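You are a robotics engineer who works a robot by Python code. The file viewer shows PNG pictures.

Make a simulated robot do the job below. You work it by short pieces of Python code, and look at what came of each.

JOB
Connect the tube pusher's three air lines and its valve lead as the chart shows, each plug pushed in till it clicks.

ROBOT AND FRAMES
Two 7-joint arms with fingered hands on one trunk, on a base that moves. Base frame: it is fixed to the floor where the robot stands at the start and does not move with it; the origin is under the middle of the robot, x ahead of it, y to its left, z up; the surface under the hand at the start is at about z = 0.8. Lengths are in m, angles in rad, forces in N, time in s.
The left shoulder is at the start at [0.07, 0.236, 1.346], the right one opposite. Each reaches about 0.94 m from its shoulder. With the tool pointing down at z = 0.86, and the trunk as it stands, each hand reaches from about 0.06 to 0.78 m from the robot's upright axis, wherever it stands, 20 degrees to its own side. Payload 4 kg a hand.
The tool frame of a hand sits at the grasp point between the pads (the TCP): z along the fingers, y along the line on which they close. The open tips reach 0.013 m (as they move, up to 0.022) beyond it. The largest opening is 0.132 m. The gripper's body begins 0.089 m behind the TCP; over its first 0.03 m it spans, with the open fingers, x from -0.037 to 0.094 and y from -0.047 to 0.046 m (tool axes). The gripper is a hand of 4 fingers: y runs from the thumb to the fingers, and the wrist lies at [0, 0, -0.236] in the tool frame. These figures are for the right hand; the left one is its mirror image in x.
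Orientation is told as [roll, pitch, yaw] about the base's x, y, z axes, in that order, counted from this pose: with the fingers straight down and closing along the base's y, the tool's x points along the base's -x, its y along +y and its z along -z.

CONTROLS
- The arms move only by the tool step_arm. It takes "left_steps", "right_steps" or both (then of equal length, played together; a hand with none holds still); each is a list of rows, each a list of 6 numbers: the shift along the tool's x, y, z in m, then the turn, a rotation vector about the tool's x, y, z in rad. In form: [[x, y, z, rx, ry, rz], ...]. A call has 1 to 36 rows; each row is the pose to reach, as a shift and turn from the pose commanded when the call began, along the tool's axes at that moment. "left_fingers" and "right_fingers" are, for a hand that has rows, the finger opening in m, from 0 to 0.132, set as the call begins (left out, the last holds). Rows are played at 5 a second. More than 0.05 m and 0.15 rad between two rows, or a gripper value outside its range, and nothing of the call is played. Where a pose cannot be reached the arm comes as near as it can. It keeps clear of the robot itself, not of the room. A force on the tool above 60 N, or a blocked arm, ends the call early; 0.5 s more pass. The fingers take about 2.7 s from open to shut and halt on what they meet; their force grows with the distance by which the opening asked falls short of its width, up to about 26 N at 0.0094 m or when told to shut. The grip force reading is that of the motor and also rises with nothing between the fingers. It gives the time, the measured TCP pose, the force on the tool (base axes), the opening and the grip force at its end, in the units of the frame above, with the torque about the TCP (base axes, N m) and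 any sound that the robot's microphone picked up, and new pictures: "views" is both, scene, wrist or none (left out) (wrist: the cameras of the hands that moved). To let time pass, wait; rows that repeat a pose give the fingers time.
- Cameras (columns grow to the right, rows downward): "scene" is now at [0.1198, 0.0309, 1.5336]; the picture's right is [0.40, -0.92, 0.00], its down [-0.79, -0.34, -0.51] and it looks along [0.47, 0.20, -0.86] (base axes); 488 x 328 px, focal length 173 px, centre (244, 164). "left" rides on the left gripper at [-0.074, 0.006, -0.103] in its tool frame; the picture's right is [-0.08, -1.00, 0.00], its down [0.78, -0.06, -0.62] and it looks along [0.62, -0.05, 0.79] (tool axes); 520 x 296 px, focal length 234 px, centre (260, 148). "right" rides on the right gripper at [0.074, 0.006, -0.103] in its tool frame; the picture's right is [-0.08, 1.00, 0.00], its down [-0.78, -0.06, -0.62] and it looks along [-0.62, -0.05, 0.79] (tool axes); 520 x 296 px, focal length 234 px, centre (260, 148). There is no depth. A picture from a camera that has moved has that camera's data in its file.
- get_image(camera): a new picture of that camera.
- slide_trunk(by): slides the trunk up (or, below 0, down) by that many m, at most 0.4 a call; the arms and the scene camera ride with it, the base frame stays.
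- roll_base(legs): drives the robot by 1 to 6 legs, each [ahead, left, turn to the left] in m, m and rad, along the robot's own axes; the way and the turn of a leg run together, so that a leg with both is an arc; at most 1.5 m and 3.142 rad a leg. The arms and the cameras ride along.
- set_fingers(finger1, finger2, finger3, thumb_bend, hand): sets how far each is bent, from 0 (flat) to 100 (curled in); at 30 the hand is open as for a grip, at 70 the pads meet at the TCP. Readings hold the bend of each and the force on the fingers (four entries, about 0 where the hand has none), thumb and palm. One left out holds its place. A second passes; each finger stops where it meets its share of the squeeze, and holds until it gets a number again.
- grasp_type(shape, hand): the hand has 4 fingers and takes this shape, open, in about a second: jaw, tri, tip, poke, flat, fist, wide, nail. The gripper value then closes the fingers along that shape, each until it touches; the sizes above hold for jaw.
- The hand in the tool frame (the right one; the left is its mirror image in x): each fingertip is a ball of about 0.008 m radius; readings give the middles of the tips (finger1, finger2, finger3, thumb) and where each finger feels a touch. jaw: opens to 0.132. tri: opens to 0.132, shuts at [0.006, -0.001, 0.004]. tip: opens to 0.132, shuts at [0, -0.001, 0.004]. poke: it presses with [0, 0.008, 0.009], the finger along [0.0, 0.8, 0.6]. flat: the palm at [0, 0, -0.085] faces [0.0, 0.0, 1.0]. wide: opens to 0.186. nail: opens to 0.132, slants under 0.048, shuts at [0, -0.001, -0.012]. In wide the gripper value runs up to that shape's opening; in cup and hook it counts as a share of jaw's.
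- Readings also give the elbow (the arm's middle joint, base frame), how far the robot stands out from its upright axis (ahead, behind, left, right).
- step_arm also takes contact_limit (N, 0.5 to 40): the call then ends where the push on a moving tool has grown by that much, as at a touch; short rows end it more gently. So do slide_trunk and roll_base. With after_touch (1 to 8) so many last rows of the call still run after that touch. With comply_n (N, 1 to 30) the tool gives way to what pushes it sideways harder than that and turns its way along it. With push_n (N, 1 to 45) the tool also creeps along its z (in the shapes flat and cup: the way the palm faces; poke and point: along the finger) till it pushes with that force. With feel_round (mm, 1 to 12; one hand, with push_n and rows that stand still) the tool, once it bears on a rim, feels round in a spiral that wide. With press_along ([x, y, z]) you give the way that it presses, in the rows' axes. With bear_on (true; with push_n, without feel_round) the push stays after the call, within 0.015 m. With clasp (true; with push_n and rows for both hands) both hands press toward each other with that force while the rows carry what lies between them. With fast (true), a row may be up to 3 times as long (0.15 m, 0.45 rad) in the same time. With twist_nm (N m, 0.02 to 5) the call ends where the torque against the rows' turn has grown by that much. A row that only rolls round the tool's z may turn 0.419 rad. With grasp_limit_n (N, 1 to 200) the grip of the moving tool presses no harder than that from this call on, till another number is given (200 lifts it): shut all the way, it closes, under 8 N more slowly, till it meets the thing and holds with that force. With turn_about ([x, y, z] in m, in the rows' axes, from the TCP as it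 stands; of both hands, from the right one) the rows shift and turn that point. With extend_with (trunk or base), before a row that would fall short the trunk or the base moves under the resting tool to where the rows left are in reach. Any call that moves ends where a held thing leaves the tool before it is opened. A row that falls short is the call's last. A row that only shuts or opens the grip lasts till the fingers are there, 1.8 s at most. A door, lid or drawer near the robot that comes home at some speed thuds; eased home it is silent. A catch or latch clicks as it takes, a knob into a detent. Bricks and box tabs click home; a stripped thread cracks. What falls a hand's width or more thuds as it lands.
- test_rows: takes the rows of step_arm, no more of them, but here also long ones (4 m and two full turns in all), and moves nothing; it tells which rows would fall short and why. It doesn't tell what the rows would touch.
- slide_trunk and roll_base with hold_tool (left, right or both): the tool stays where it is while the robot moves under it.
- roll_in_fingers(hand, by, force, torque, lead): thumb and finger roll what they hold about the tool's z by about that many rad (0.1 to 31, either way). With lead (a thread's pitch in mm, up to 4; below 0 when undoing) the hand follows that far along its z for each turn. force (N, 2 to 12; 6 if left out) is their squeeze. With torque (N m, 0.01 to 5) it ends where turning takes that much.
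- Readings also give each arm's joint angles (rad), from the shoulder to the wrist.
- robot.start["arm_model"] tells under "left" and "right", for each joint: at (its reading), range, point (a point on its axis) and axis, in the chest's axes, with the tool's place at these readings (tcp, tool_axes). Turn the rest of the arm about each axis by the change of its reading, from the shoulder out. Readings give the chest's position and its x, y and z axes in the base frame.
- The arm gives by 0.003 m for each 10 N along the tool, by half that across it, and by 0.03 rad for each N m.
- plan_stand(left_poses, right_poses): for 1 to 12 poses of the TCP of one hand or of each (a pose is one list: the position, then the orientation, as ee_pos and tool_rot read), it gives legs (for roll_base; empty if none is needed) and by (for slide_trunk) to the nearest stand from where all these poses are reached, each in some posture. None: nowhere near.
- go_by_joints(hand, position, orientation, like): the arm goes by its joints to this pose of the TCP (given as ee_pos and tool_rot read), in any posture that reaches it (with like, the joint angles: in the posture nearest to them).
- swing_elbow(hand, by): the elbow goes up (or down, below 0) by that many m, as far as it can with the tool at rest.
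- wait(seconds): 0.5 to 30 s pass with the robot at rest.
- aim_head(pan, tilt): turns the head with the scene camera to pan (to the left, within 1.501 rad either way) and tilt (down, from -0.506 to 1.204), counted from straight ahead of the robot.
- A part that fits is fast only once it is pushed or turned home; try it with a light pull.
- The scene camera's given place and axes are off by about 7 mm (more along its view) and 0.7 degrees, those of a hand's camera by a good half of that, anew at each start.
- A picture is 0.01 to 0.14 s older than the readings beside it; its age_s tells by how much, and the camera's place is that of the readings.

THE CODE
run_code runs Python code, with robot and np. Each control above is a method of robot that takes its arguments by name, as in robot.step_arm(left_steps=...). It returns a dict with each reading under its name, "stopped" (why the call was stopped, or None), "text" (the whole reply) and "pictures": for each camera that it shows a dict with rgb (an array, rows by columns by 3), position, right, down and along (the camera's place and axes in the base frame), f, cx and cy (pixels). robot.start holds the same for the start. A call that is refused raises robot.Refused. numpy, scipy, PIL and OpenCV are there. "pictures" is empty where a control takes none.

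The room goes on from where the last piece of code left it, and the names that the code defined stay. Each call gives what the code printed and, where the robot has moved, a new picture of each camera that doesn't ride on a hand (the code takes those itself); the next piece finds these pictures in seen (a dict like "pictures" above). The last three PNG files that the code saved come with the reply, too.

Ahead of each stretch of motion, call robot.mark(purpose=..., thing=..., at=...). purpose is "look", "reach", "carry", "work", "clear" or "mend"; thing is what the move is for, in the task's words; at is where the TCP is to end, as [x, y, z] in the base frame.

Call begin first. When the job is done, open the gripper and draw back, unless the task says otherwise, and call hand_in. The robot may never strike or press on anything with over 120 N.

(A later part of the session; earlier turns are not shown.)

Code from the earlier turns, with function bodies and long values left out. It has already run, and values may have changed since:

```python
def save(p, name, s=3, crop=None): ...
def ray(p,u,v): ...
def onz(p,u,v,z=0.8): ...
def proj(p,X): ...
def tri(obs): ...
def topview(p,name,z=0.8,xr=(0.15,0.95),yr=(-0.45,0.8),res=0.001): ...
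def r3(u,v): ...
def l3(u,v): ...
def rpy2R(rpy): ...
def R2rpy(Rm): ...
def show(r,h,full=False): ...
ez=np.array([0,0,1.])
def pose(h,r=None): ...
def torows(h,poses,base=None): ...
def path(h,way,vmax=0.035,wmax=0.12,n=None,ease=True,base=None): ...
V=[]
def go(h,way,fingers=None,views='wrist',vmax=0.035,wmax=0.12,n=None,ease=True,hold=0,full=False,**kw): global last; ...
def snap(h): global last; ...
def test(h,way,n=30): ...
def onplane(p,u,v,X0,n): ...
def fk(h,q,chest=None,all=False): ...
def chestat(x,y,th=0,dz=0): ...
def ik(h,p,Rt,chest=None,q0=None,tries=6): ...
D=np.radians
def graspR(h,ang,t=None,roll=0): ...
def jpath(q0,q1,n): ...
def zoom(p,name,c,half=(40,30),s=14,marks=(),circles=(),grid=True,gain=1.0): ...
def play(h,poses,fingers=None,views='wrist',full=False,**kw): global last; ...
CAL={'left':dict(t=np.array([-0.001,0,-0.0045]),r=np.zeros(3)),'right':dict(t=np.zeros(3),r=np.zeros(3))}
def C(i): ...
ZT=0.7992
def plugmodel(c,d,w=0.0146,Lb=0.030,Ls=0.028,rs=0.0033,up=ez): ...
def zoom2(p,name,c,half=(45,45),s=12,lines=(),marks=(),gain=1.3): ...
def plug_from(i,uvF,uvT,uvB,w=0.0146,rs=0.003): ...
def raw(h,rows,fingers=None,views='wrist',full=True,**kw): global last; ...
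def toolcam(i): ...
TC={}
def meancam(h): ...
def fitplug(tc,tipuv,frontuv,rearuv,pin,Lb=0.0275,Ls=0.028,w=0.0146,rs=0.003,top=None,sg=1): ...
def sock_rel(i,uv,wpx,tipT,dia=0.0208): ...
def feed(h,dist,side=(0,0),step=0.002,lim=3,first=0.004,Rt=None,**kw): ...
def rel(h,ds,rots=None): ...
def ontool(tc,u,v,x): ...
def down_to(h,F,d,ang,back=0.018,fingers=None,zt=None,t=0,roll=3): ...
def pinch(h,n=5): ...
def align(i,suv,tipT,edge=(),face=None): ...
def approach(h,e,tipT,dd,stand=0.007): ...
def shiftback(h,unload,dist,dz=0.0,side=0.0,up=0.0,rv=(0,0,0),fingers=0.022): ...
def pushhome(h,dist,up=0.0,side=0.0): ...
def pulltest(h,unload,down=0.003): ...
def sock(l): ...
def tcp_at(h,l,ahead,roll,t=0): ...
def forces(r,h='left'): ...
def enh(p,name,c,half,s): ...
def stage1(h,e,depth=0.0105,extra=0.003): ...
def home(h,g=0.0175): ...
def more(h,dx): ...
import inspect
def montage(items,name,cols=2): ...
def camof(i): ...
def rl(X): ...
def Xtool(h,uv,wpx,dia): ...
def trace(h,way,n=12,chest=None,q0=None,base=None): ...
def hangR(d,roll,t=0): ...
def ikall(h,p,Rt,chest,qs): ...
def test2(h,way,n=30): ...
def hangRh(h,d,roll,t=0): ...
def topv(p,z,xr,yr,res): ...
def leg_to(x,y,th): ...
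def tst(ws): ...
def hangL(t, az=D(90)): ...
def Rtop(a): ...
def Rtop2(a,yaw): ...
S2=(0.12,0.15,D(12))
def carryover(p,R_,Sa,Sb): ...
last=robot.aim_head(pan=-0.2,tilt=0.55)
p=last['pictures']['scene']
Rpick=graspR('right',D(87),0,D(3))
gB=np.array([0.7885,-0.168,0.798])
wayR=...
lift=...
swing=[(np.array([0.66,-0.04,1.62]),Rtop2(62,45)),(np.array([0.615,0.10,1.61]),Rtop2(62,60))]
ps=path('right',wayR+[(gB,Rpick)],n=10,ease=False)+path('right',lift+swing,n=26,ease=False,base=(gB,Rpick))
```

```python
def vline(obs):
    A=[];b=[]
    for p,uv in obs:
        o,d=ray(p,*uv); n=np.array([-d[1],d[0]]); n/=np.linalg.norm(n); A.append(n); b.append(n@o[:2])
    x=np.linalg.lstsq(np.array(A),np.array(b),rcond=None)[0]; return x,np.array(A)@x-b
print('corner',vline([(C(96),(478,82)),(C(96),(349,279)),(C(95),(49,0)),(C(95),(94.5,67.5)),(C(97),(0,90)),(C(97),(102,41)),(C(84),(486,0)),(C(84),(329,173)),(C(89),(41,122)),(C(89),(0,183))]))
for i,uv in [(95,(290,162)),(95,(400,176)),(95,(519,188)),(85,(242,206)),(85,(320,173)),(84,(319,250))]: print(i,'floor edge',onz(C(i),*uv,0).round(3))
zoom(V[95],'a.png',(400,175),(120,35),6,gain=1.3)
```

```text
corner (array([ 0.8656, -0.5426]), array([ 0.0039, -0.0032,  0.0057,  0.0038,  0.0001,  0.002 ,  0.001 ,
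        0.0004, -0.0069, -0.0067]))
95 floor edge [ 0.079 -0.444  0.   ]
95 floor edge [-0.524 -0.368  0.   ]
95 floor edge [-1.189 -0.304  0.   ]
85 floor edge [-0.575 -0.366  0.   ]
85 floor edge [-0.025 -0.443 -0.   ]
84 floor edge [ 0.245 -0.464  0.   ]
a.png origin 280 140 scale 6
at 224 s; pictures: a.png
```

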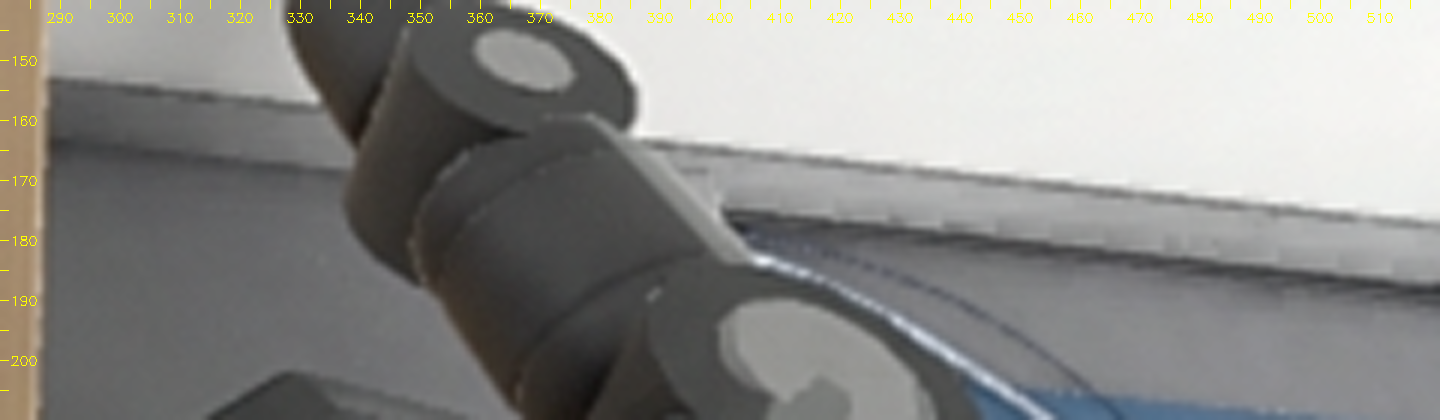

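```python
last=robot.grasp_type(shape='nail',hand='right')
r=go('right',wayR,fingers=0.028,vmax=0.033,wmax=0.12,full=True); print(r['stands out'])
save(V[-1],'a.png'); zoom(V[-1],'b.png',(260,135),(50,45),9,gain=1.2)
```

```text
t 229.8 stopped None
right pos [0.7893, -0.1761, 0.8456] rot [0.053, -0.005, 1.516] F [-0.2, -0.6, -0.2] M [-0.01, -0.02, 0.02] open 0.0275 grip 0.0
   q [1.468, 0.73, -2.138, 0.923, -1.038, 0.33, -1.005] elbow [0.5469, -0.2082, 1.2946]
   tips [[0.0224, 0.103, -0.0117], [-0.0002, 0.0217, -0.0108], [-0.0235, 0.1026, -0.0121], [-0.0007, -0.0239, -0.0121]] bend [1.0, 67.0, 1.0, 50.0] ff [0.0, 0.0, 0.1, 0.0, 0.0, 0.1]
  > right joints allow a turn about the tool's z of: [4.538, -2.269]
   rows 20 miss [ 0.0008 -0.0001 -0.0004]
   view 98
[0.664, 0.288, 0.622, 0.567]
b.png origin 210 90 scale 9
at 230 s; pictures: scene, a.png, b.png
```

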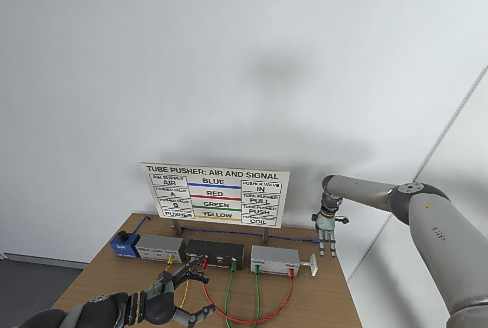

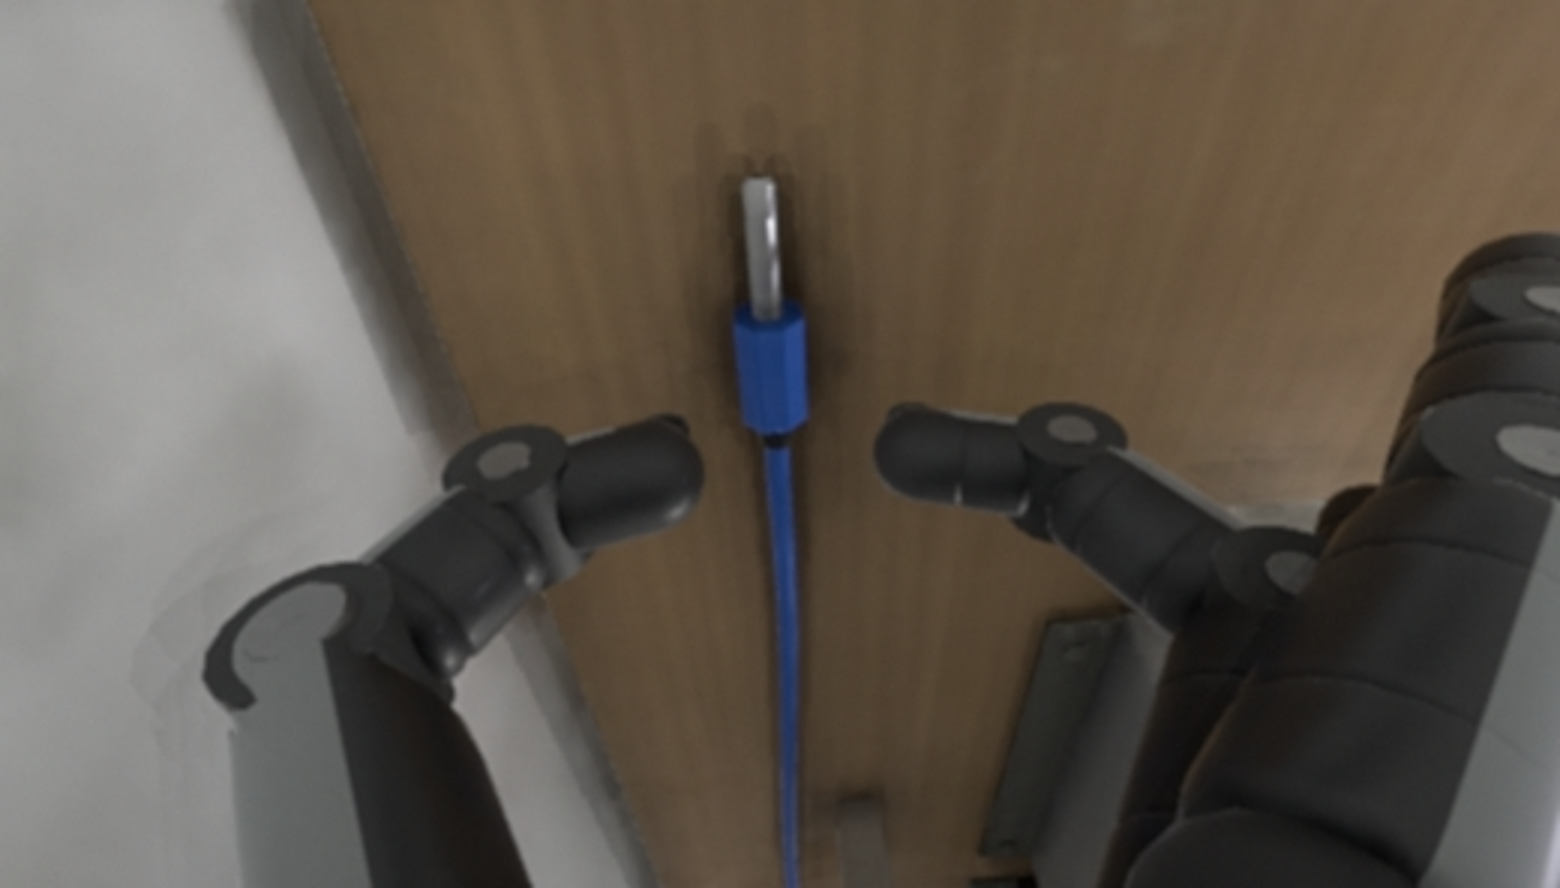

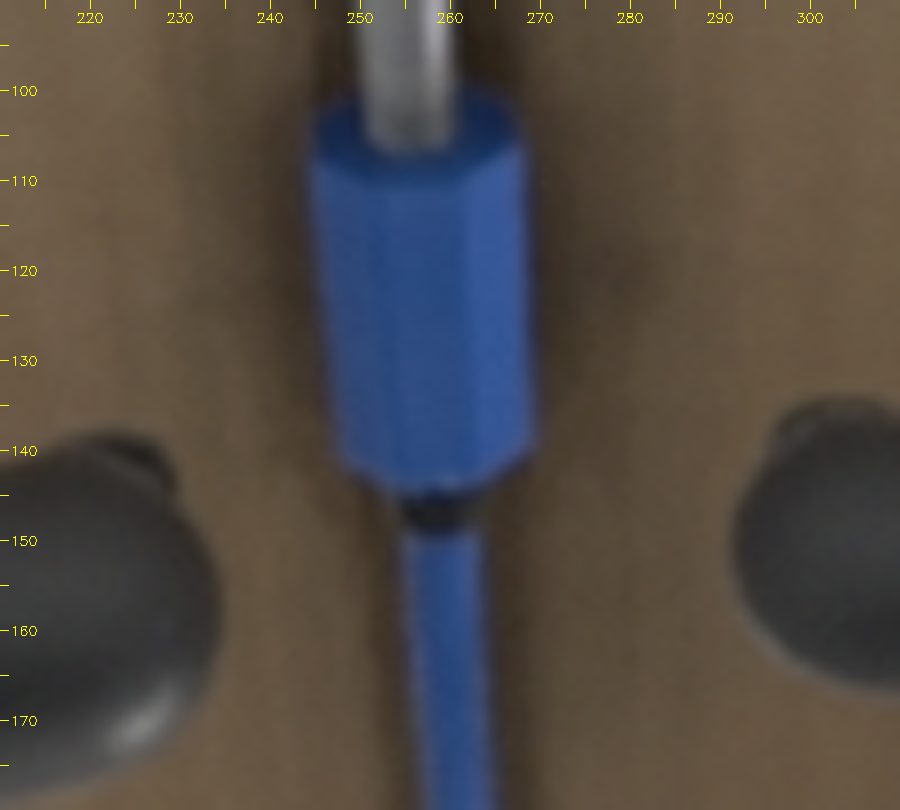

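```python
def tipcheck(i,h,tips,edges):
    t_=toolcam(i)
    for tp_,(u,v),sg in zip(tips,edges,(1,-1)):
        X=np.array(tp_); dep=(X-t_['position'])@t_['along']; uv=proj(t_,X); print(h,'centre',uv.round(1),'edge seen',u,v,'radius px',round(abs(u-uv[0]),1),'mm',round(abs(u-uv[0])*dep/234*1000,1))
tipcheck(72,'left',[(0,0.0222,-0.0114),(0,-0.0231,-0.0132)],[(236,148),(286.5,155.5)])
tipcheck(98,'right',[(0,0.0217,-0.0108),(0,-0.0239,-0.0121)],[(291.5,151),(234.5,157.5)])
def plugsize(i,a,b,wl,wr):
    p=C(i); A=onz(p,*a,ZT+0.0146); B=onz(p,*b,ZT+0.0146); print(i,'len',np.linalg.norm(A-B),'width',np.linalg.norm(onz(p,*wl,ZT+0.0073)-onz(p,*wr,ZT+0.0073)),A,B)
plugsize(72,(266.7,153),(267.9,122.8),(257,120),(278.3,120))
plugsize(98,(256.4,110.7),(258.3,144.6),(244.5,108),(268.3,108))
```

```text
left centre [221.7 144.1] edge seen 236 148 radius px 14.3 mm 7.4
left centre [308.8 151.5] edge seen 286.5 155.5 radius px 22.3 mm 11.6
right centre [303.  148.3] edge seen 291.5 151 radius px 11.5 mm 5.8
right centre [213.4 155.4] edge seen 234.5 157.5 radius px 21.1 mm 10.8
72 len 0.026977999845141064 width 0.015447609867576179 [0.3546 0.561  0.8138] [0.3567 0.5341 0.8138]
98 len 0.027890693212878893 width 0.016270982261673197 [ 0.7901 -0.1757  0.8138] [ 0.7926 -0.1479  0.8138]
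at 230 s; pictures: none, as the robot has not moved
```

```python
CAL['right']['t']=np.array([0,0,0.005]); TC['right']=toolcam(98)
p=C(98); A_=onz(p,256.4,110.7,ZT+0.0146); B_=onz(p,258.3,144.6,ZT+0.0146); dB=(A_-B_)/np.linalg.norm(A_-B_); print(A_,B_,np.degrees(np.arctan2(dB[1],dB[0])))
r=down_to('right',A_,dB,D(87.5),back=0.0105)
zoom(V[-1],'b.png',(260,150),(55,50),9,gain=1.2); save(V[-1],'a.png')
```

```text
[ 0.7901 -0.1748  0.8138] [ 0.7926 -0.1478  0.8138] -95.24073837022499
t 233.4 stopped stopped in row 15 (right hand): the force on the tool changed by as much as was asked; the commanded pose now lies on the row's line, as far along as the tool got
right pos [0.789, -0.1661, 0.7978] rot [0.053, 0.005, 1.526] F [-0.2, 0.3, 0.9] M [-0.01, 0.04, -0.04] open 0.0277 grip 0.1
   q [1.356, 0.637, -2.142, 0.791, -0.969, 0.354, -1.005] elbow [0.551, -0.1824, 1.2606]
   tips [[0.0224, 0.103, -0.0117], [-0.0002, 0.0217, -0.0108], [-0.0235, 0.1026, -0.0121], [-0.0007, -0.0239, -0.0121]] bend [1.0, 67.0, 1.0, 50.0] ff [0.0, 0.0, 0.0, 0.0, 0.6, 0.0]
  > right_touch: [-, -, -, [0.0001, -0.0243, -0.0038]]
  > right joints allow a turn about the tool's z of: [4.712, -2.269]
  > stopped in row 15 (right hand): the force on the tool changed by as much as was asked; the commanded pose now lies on the row's line, as far along as the tool got
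   rows 17 miss [ 0.0005 -0.0019  0.0096]
   view 99
b.png origin 205 100 scale 9
at 233 s; pictures: scene, b.png, a.png
```

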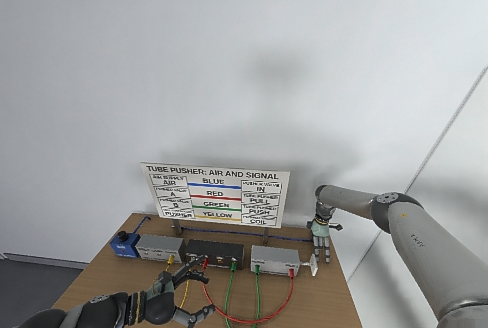

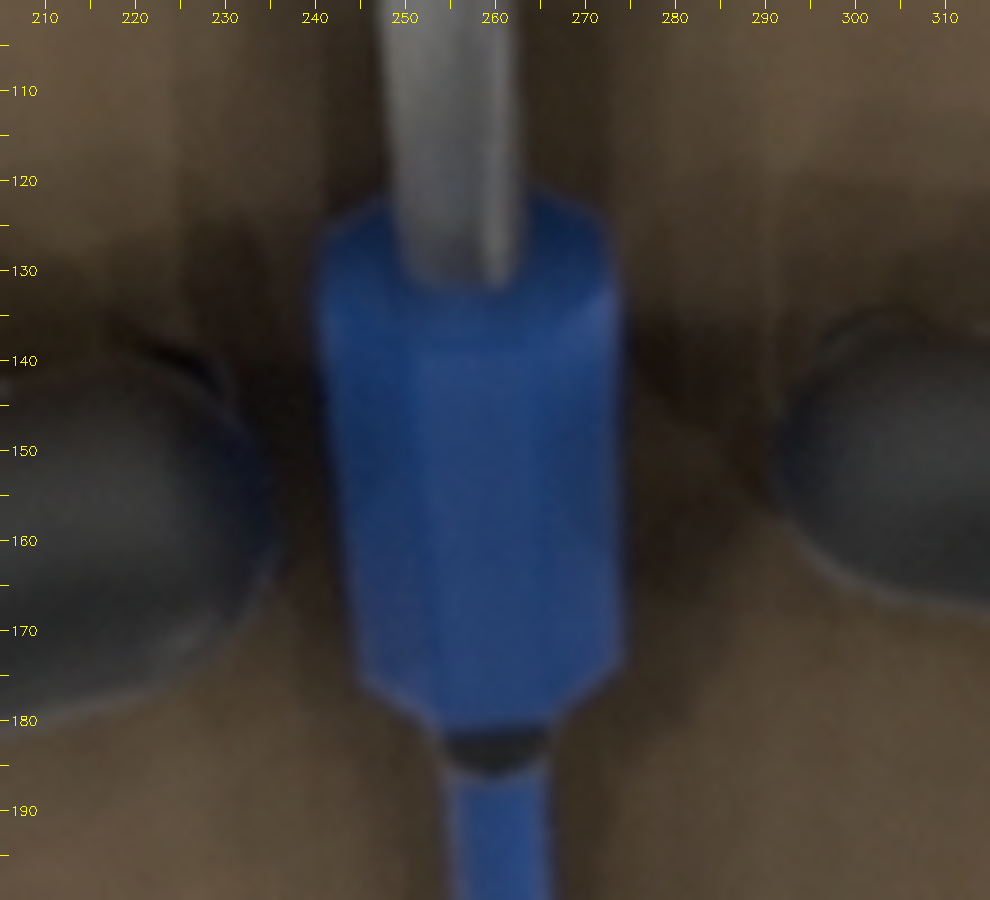

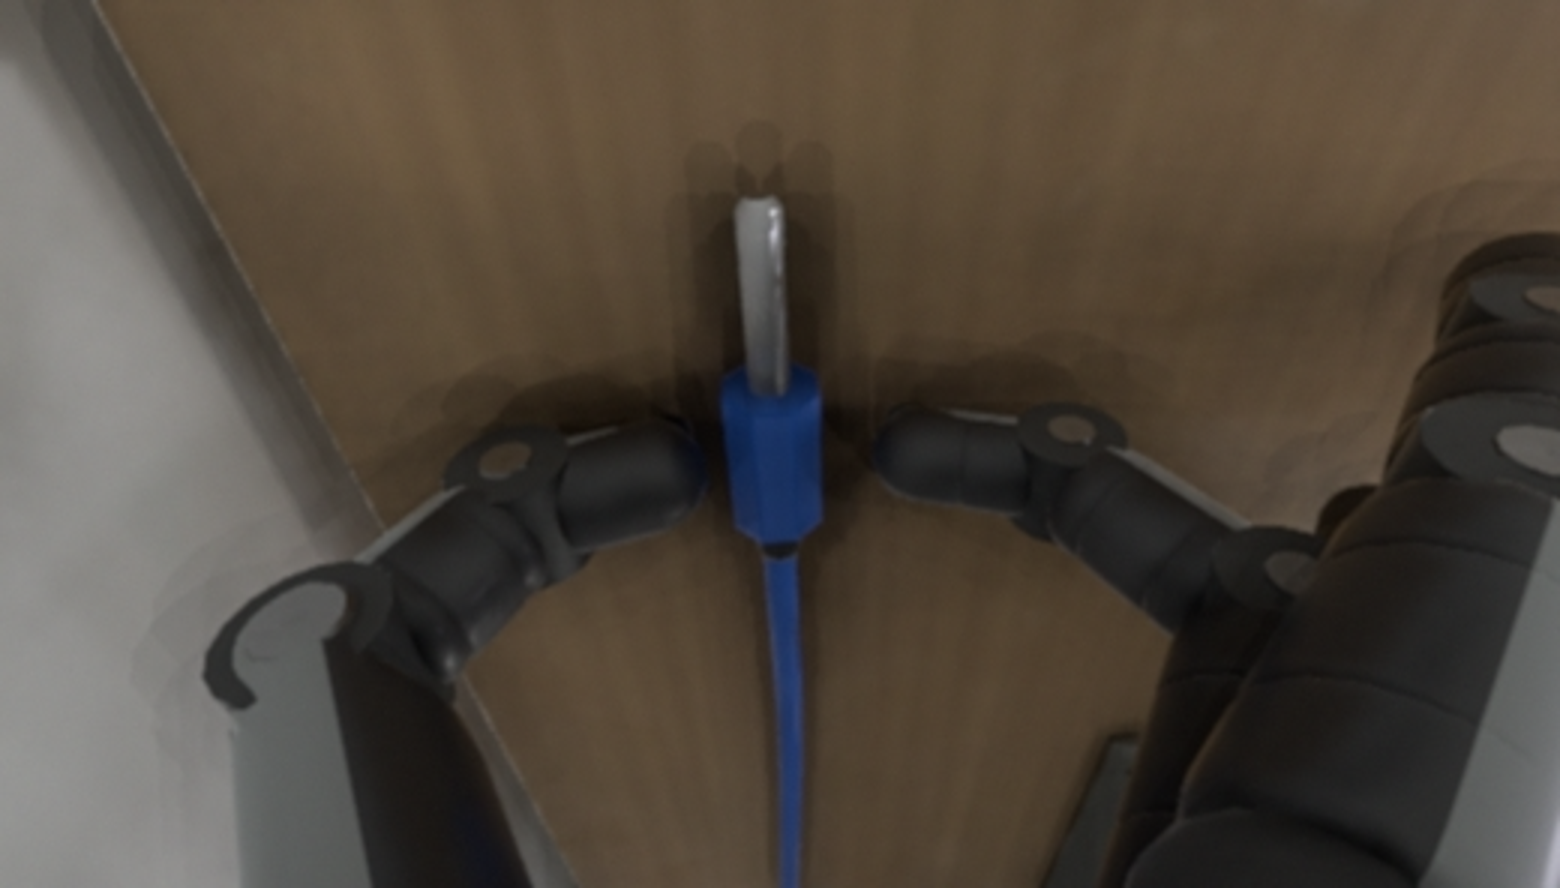

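```python
r=raw('right',[[0,-0.001,0,0,0,0]]+[[0,-0.0015,0,0,0,0]]*4,fingers=0.0,push_n=3,grasp_limit_n=5)
ok=0.009<r['right_opening']<0.014
if ok:
    robot.mark(purpose='carry',thing='blue air line, up and out from behind the chart posts',at=[0.76,-0.19,1.60])
    r=raw('right',rel('right',[(0,0,z) for z in (.007,.015,.023,.031)]))
zoom(V[-1],'b.png',(260,150),(55,50),9,gain=1.2)
```

```text
t 234.9 stopped None
right pos [0.7904, -0.1646, 0.798] rot [0.054, 0.006, 1.523] F [-0.1, 0.1, 0.8] M [0.01, -0.02, 0.0] open 0.0113 grip 4.8
   q [1.353, 0.628, -2.147, 0.773, -0.969, 0.365, -1.009] elbow [0.5552, -0.1772, 1.2568]
   tips [[0.0233, 0.0962, -0.0073], [0.0007, 0.0118, -0.011], [-0.0226, 0.0962, -0.0066], [-0.0004, -0.0174, -0.0143]] bend [8.0, 73.0, 8.0, 55.0] ff [0.1, 4.3, 0.1, 0.0, 4.7, 0.1]
  > right_touch: [-, [-0.0004, 0.0066, -0.0113], -, [-0.0007, -0.0103, -0.011]]
  > right joints allow a turn about the tool's z of: [4.712, -2.269]
   view 100
t 236.1 stopped None
right pos [0.7888, -0.1656, 0.83] rot [0.052, 0.005, 1.525] F [-0.2, 0.5, -0.6] M [-0.02, 0.01, 0.04] open 0.0111 grip 4.8
   q [1.428, 0.689, -2.128, 0.887, -1.023, 0.323, -1.0] elbow [0.5491, -0.1981, 1.2818]
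   tips [[0.0227, 0.0815, 0.0018], [0.0007, 0.0118, -0.011], [-0.0229, 0.0818, 0.0019], [-0.0004, -0.0174, -0.0143]] bend [22.0, 73.0, 22.0, 55.0] ff [0.0, 4.0, 0.0, 0.1, 4.0, 0.0]
  > right_touch: [-, [0.0002, 0.0064, -0.011], -, [0.0008, -0.0094, -0.0114]]
  > right joints allow a turn about the tool's z of: [4.538, -2.269]
   view 101
b.png origin 205 100 scale 9
at 236 s; pictures: scene, b.png
```

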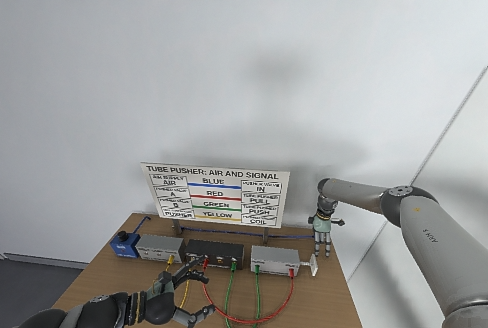

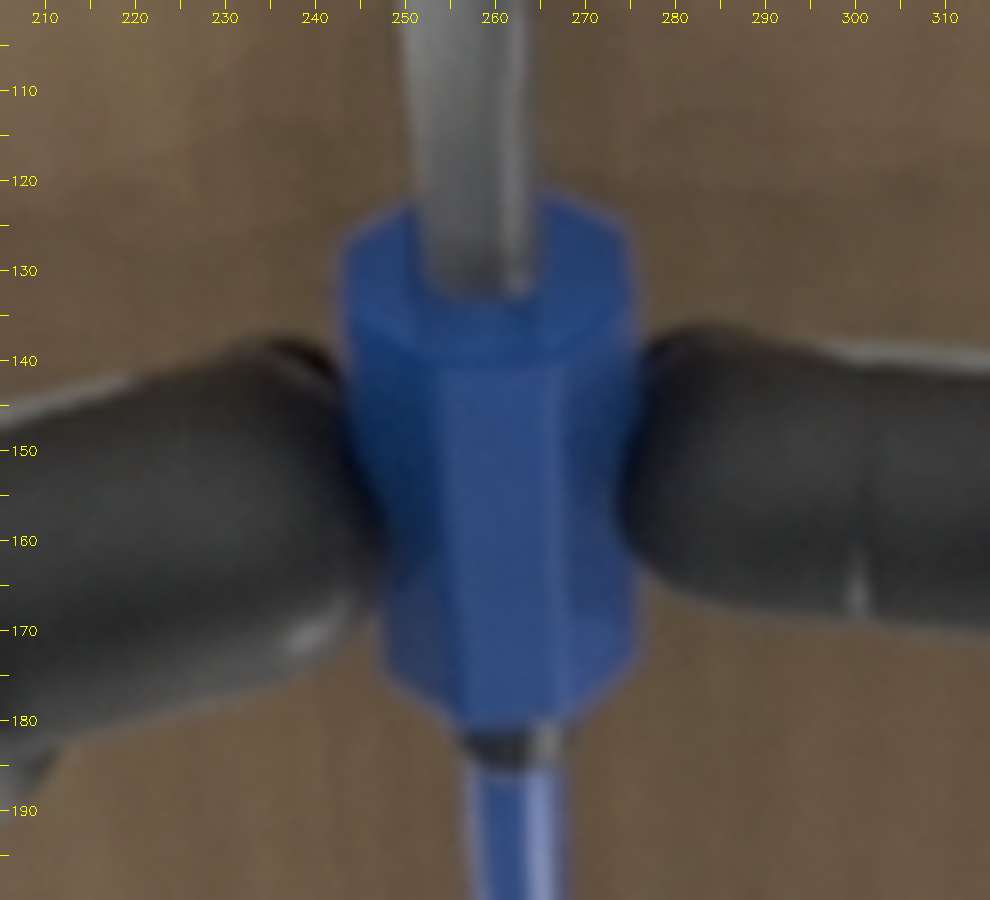

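```python
for (a1,a2,a3,y3) in ((18,50,72,25),(25,55,75,20),(25,60,80,20)):
    lift=[(np.array([0.79,-0.195,1.03]),Rtop2(a1,3)),(np.array([0.79,-0.20,1.30]),Rtop2(a2,12)),(np.array([0.785,-0.17,1.60]),Rtop2(a3,y3))]
    swing=[(np.array([0.69,-0.03,1.62]),Rtop2(68,42)),(np.array([0.615,0.10,1.61]),Rtop2(62,60))]
    print(a1,a2,a3,test2('right',lift+swing,n=36))
lift=[(np.array([0.79,-0.195,1.03]),Rtop2(25,3)),(np.array([0.79,-0.20,1.30]),Rtop2(55,12)),(np.array([0.785,-0.17,1.60]),Rtop2(75,20))]
trace('right',lift+swing,n=12)
```

```text
18 50 72 every row is in reach
25 55 75 every row is in reach
25 60 80 every row is in reach
[ 0.79  -0.183  0.92 ] [ 1.49  1.04 -1.81  1.36 -1.13 -0.07 -0.98] err 0.0000 margin 0.34 [ 0.49 -0.3   1.31]
[ 0.79  -0.194  1.01 ] [ 1.59  1.25 -1.7   1.68 -1.15 -0.25 -0.94] err 0.0000 margin 0.32 [ 0.44 -0.35  1.34]
[ 0.79  -0.197  1.101] [ 1.67  1.4  -1.58  1.87 -1.18 -0.31 -0.95] err 0.0000 margin 0.28 [ 0.4  -0.37  1.35]
[ 0.79  -0.199  1.193] [ 1.68  1.49 -1.38  1.98 -1.22 -0.31 -1.  ] err 0.0000 margin 0.25 [ 0.37 -0.39  1.35]
[ 0.79  -0.2    1.284] [ 1.58  1.55 -1.09  2.03 -1.22 -0.28 -1.07] err 0.0000 margin 0.25 [ 0.35 -0.39  1.35]
[ 0.79  -0.198  1.386] [ 2.01  1.5  -1.28  1.95 -1.31 -0.2  -1.1 ] err 0.0000 margin 0.15 [ 0.36 -0.39  1.37]
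[ 0.789 -0.191  1.498] [ 2.38  1.37 -1.45  1.79 -1.38 -0.13 -1.15] err 0.0000 margin 0.09 [ 0.37 -0.38  1.41]
[ 0.786 -0.178  1.582] [ 2.5   1.27 -1.47  1.66 -1.36 -0.09 -1.2 ] err 0.0000 margin 0.10 [ 0.38 -0.36  1.45]
[ 0.771 -0.147  1.609] [ 2.54  1.23 -1.46  1.62 -1.35  0.02 -1.25] err 0.0000 margin 0.12 [ 0.38 -0.36  1.46]
[ 0.71  -0.06   1.619] [ 2.66  1.15 -1.52  1.71 -1.37  0.24 -1.14] err 0.0000 margin 0.10 [ 0.38 -0.35  1.49]
[0.659 0.02  1.619] [ 2.68  1.07 -1.51  1.76 -1.32  0.4  -1.06] err 0.0000 margin 0.15 [ 0.38 -0.33  1.51]
[0.615 0.1   1.61 ] [ 2.64  0.98 -1.46  1.8  -1.24  0.52 -0.99] err 0.0000 margin 0.23 [ 0.4  -0.31  1.53]
at 237 s; pictures: scene
```

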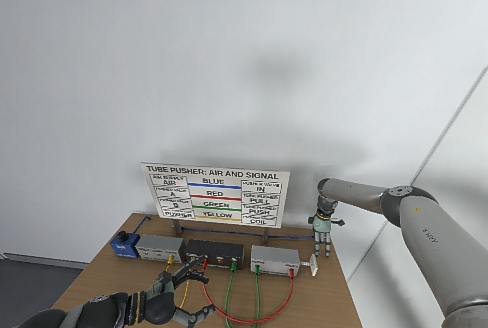

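```python
lift=[(np.array([0.793,-0.185,1.03]),Rtop2(16,3)),(np.array([0.793,-0.185,1.30]),Rtop2(48,12))]
r=go('right',lift,fingers=0.0,grasp_limit_n=15,vmax=0.028,wmax=0.10,full=True); print(r['stands out'])
save(V[-1],'a.png'); snap('scene'); zoom(V[-1],'b.png',(260,200),(110,80),6,gain=1.1)
```

```text
t 241.4 stopped None
right pos [0.7947, -0.1851, 1.2966] rot [-0.832, -0.001, 1.696] F [0.5, 0.0, -0.1] M [-0.03, -0.02, 0.02] open 0.0089 grip 15.1
   q [2.236, 1.436, -1.705, 1.946, -1.33, -0.19, -1.009] elbow [0.3694, -0.3804, 1.3837]
   tips [[0.0226, 0.0782, 0.0031], [0.0004, 0.011, -0.0109], [-0.0229, 0.0776, 0.0026], [-0.0001, -0.0157, -0.0133]] bend [26.0, 73.0, 26.0, 56.0] ff [0.0, 14.2, 0.0, 0.0, 14.2, 0.0]
  > right_touch: [-, [0.0, 0.007, -0.0121], -, [0.0001, -0.0085, -0.0122]]
  > right joints allow a turn about the tool's z of: [4.014, -1.92]
   rows 19 miss [ 0.0017 -0.0001 -0.0034]
   view 102
[0.613, 0.288, 0.621, 0.646]
   view 103
b.png origin 150 120 scale 6
at 242 s; pictures: scene, a.png, b.png
```

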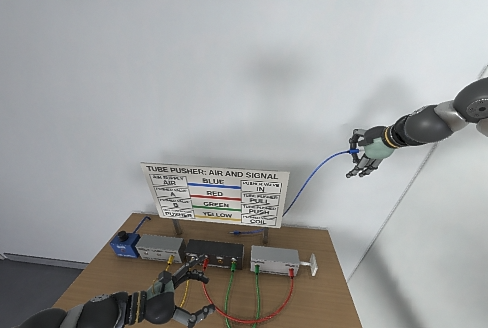

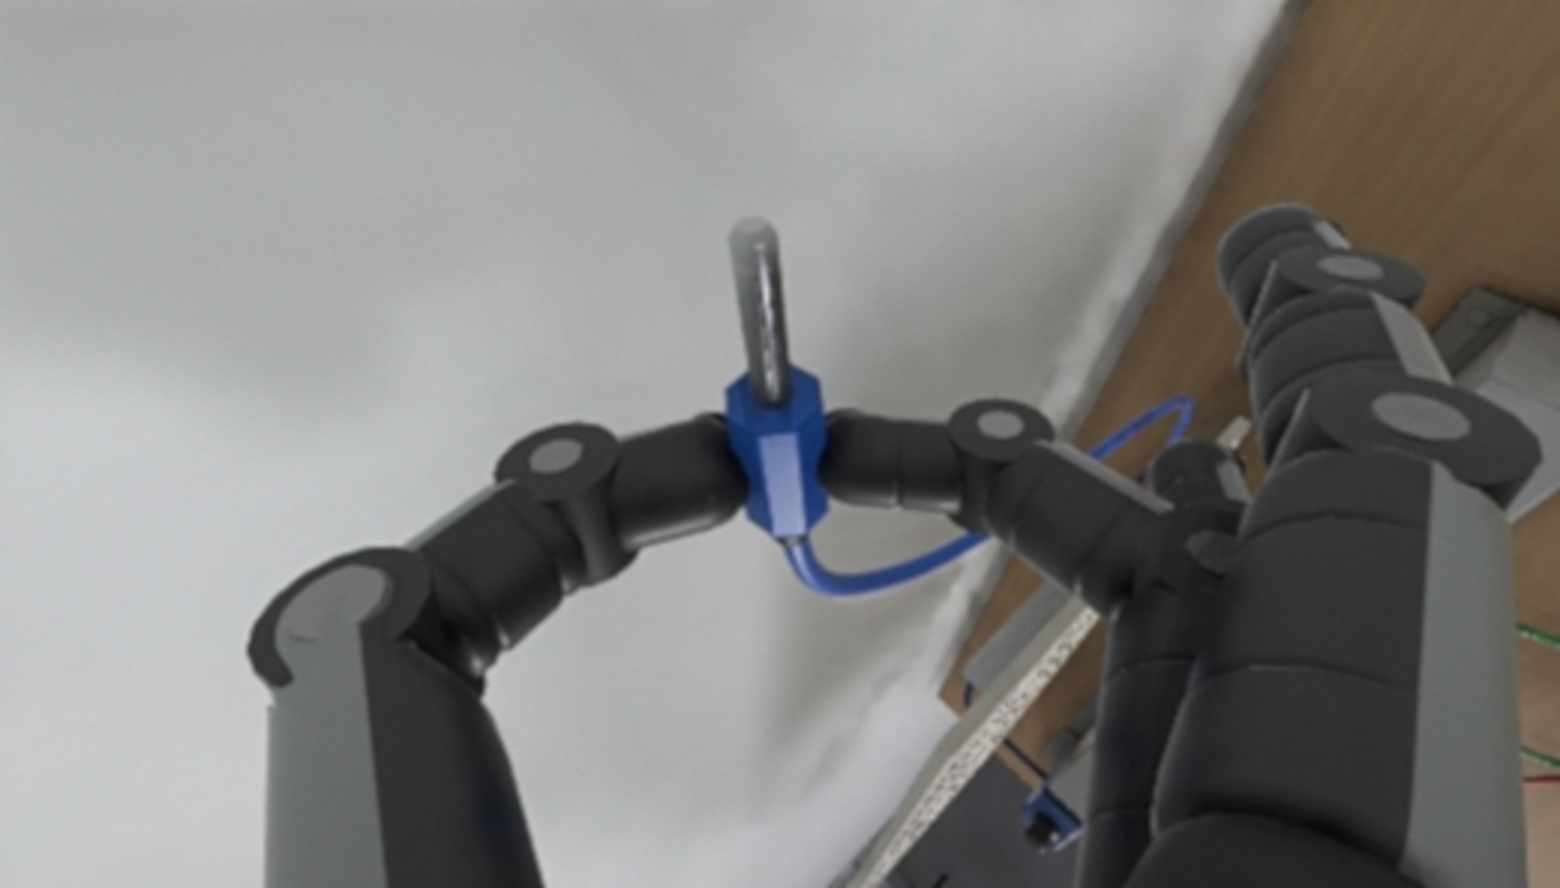

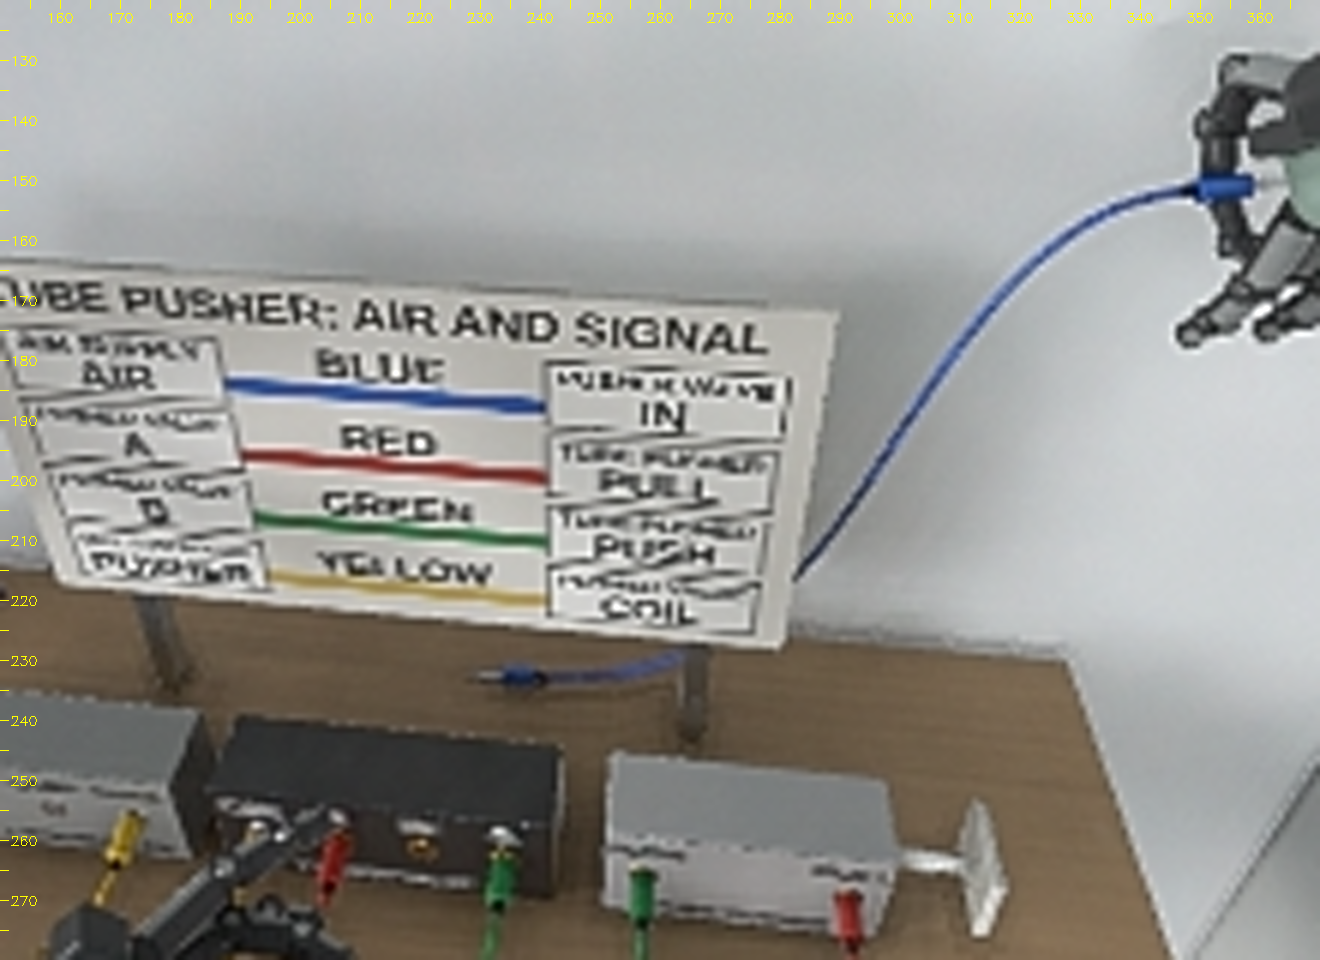

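```python
lift=[(np.array([0.795,-0.19,1.45]),Rtop2(62,16)),(np.array([0.79,-0.185,1.605]),Rtop2(72,22))]
print(test2('right',lift))
r=go('right',lift,vmax=0.018,wmax=0.10,full=True); print(r['stands out'])
save(V[-1],'a.png'); snap('scene'); zoom(V[-1],'b.png',(300,170),(90,110),5,gain=1.1)
```

```text
every row is in reach
t 248.4 stopped None
right pos [0.7879, -0.1829, 1.6037] rot [-1.261, 0.004, 1.863] F [0.6, -0.7, -1.5] M [-0.02, 0.0, 0.0] open 0.0089 grip 15.1
   q [2.583, 1.236, -1.524, 1.555, -1.36, -0.012, -1.288] elbow [0.3769, -0.3578, 1.4634]
   tips [[0.0226, 0.0782, 0.0031], [0.0004, 0.011, -0.0109], [-0.0229, 0.0776, 0.0026], [-0.0001, -0.0157, -0.0133]] bend [27.0, 73.0, 27.0, 56.0] ff [0.1, 15.5, 0.0, 0.0, 14.2, 0.0]
  > right_touch: [-, [-0.0006, 0.0058, -0.0113], -, [-0.0002, -0.0081, -0.012]]
  > right joints allow a turn about the tool's z of: [4.189, -1.745]
   rows 20 miss [-0.0021  0.0021 -0.0013]
   view 104
[0.592, 0.288, 0.621, 0.618]
   view 105
b.png origin 210 60 scale 5
at 249 s; pictures: scene, a.png, b.png
```

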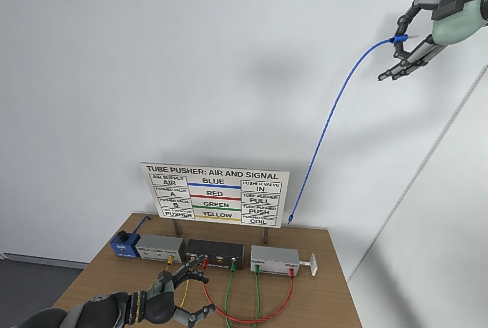

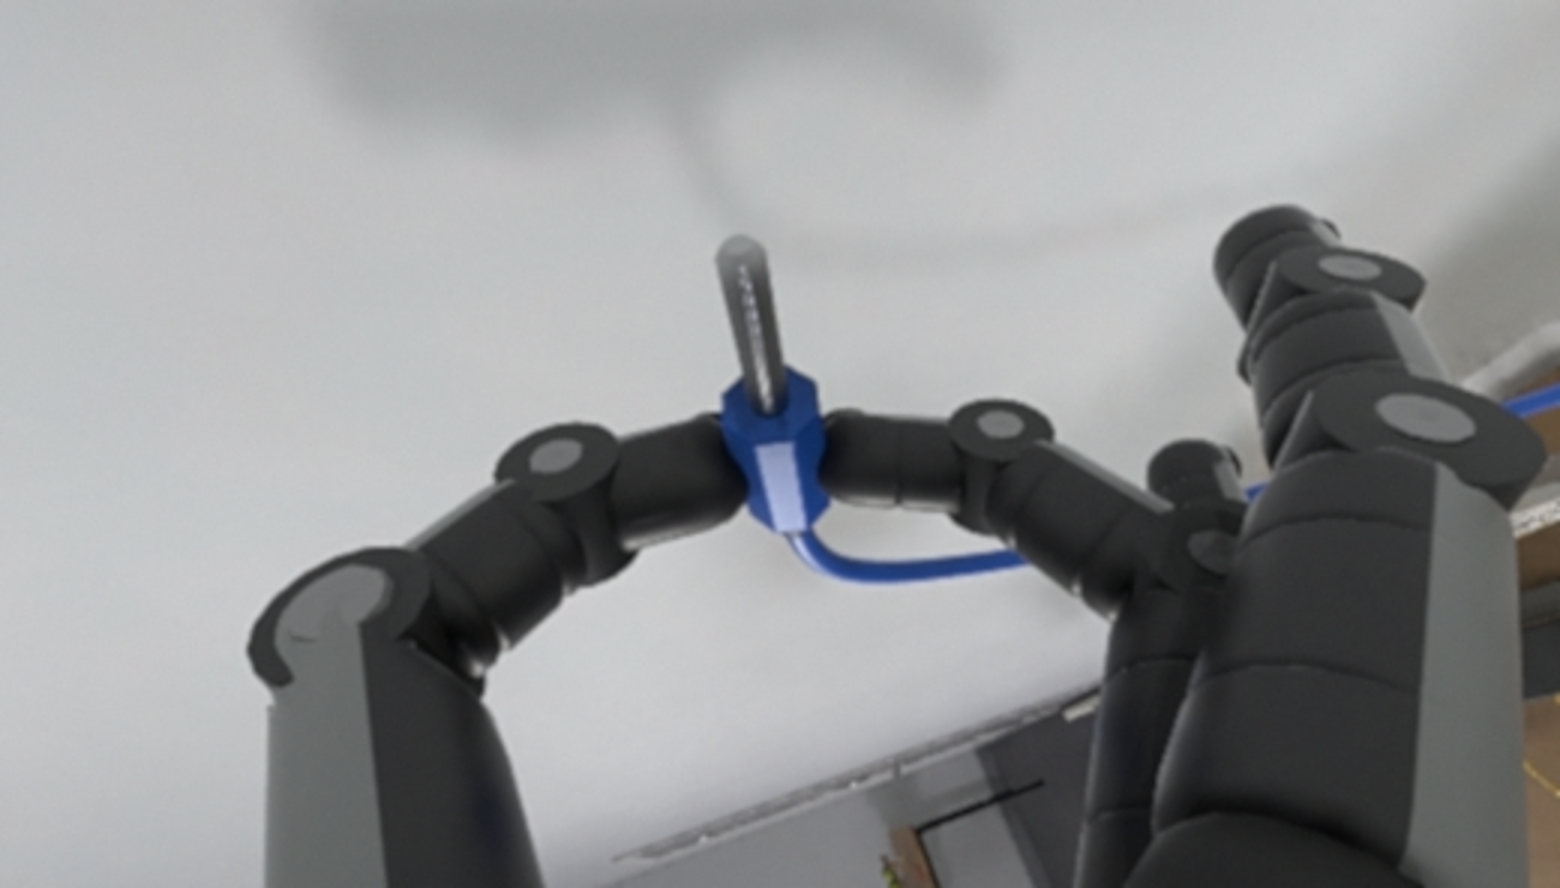

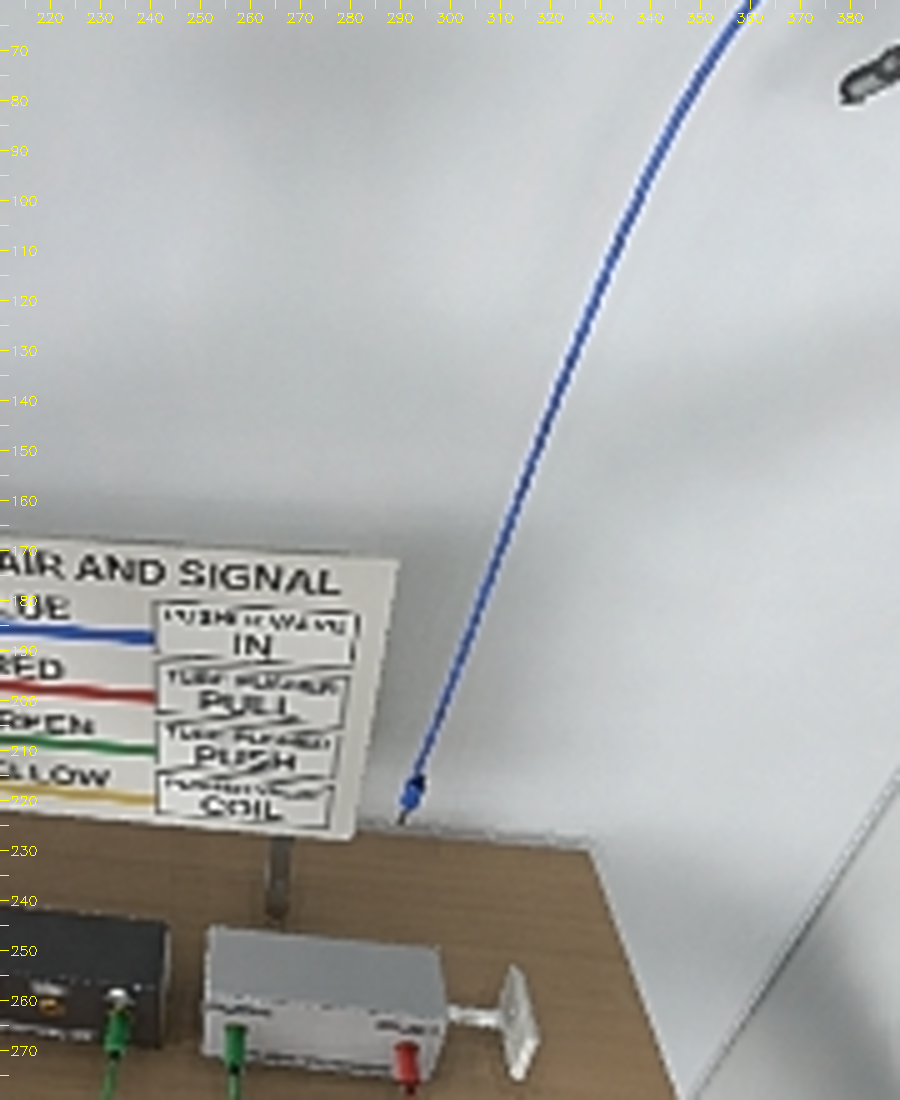

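```python
import time
def bluepx(p,box):
    im=np.asarray(p['rgb']).astype(float); x0,y0,x1,y1=box; s=im[y0:y1,x0:x1]; m=(s[...,2]-s[...,0]>45)
    ys,xs=np.nonzero(m); 
    if len(ys)==0: return None
    k=ys>=ys.max()-4; return np.array([xs[k].mean()+x0+0.5,ys[k].mean()+y0+0.5])
tp,tR=pose('right'); tail=-tR[:,0]*[1,1,0]; tail/=np.linalg.norm(tail); pn=np.cross(ez,tail)
for k in range(6):
    r=robot.get_image(camera='scene'); p=r['pictures']['scene']; uv=bluepx(p,(283,190,330,235)); print(r['time'],uv,onplane(p,*uv,tp,pn).round(3)); time.sleep(0.15)
```

```text
Traceback (most recent call last):
  File "code158", line 9, in <module>
    r=robot.get_image(camera='scene'); p=r['pictures']['scene']; uv=bluepx(p,(283,190,330,235)); print(r['time'],uv,onplane(p,*uv,tp,pn).round(3)); time.sleep(0.15)
                                                                                                       ~^^^^^^^^
KeyError: 'time'
at 252 s; pictures: none, as the robot has not moved
```

```python
print(r.keys())
for k in range(7):
    r=robot.get_image(camera='scene'); p=r['pictures']['scene']; uv=bluepx(p,(283,190,330,235)); print(uv.round(1),onplane(p,*uv,tp,pn).round(3)); time.sleep(0.1)
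```

```text
dict_keys(['stopped', 'text', 'taken', 'pictures'])
[301.9 220.4] [ 0.753 -0.066  0.998]
[309.  221.5] [ 0.764 -0.102  0.979]
[312.7 222.4] [ 0.77  -0.122  0.966]
[309.5 223. ] [ 0.765 -0.107  0.968]
[302.8 222. ] [ 0.755 -0.072  0.986]
[298.9 221.1] [ 0.749 -0.052  0.998]
[300.1 220.4] [ 0.75  -0.057  1.001]
at 257 s; pictures: none, as the robot has not moved
```

```python
swing=[(np.array([0.715,-0.085,1.612]),Rtop2(68,39)),(np.array([0.637,0.089,1.61]),Rtop2(62,60))]
print(test2('right',swing))
robot.mark(purpose='carry',thing='blue air line, round to the front of the housings',at=[0.637,0.089,1.61])
ps=path('right',swing,n=200,ease=False); n=21
ss=[(1-np.cos(np.pi*(k+1)/n))/2 for k in range(n)]
r=play('right',[ps[max(0,int(round(s*200))-1)] for s in ss],full=True); print(r['stands out'])
snap('left'); save(V[-1],'a.png')
```

```text
every row is in reach
t 264.3 stopped None
right pos [0.6354, 0.0886, 1.6128] rot [-1.084, -0.004, 2.529] F [0.0, 0.1, -0.4] M [-0.06, -0.03, 0.0] open 0.0089 grip 15.1
   q [2.583, 0.979, -1.414, 1.74, -1.279, 0.511, -1.07] elbow [0.4036, -0.303, 1.5279]
   tips [[0.0226, 0.0782, 0.0031], [0.0004, 0.011, -0.0109], [-0.0229, 0.0776, 0.0026], [-0.0001, -0.0157, -0.0133]] bend [27.0, 73.0, 27.0, 56.0] ff [0.0, 15.1, 0.0, 0.0, 14.0, 0.1]
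  > right_touch: [-, [-0.0009, 0.0063, -0.0104], -, [0.0005, -0.0088, -0.0117]]
  > right joints allow a turn about the tool's z of: [4.014, -1.92]
   rows 21 miss [-0.0016 -0.0004  0.0028]
   view 106
[0.512, 0.288, 0.622, 0.582]
   view 107
at 265 s; pictures: scene, a.png
```

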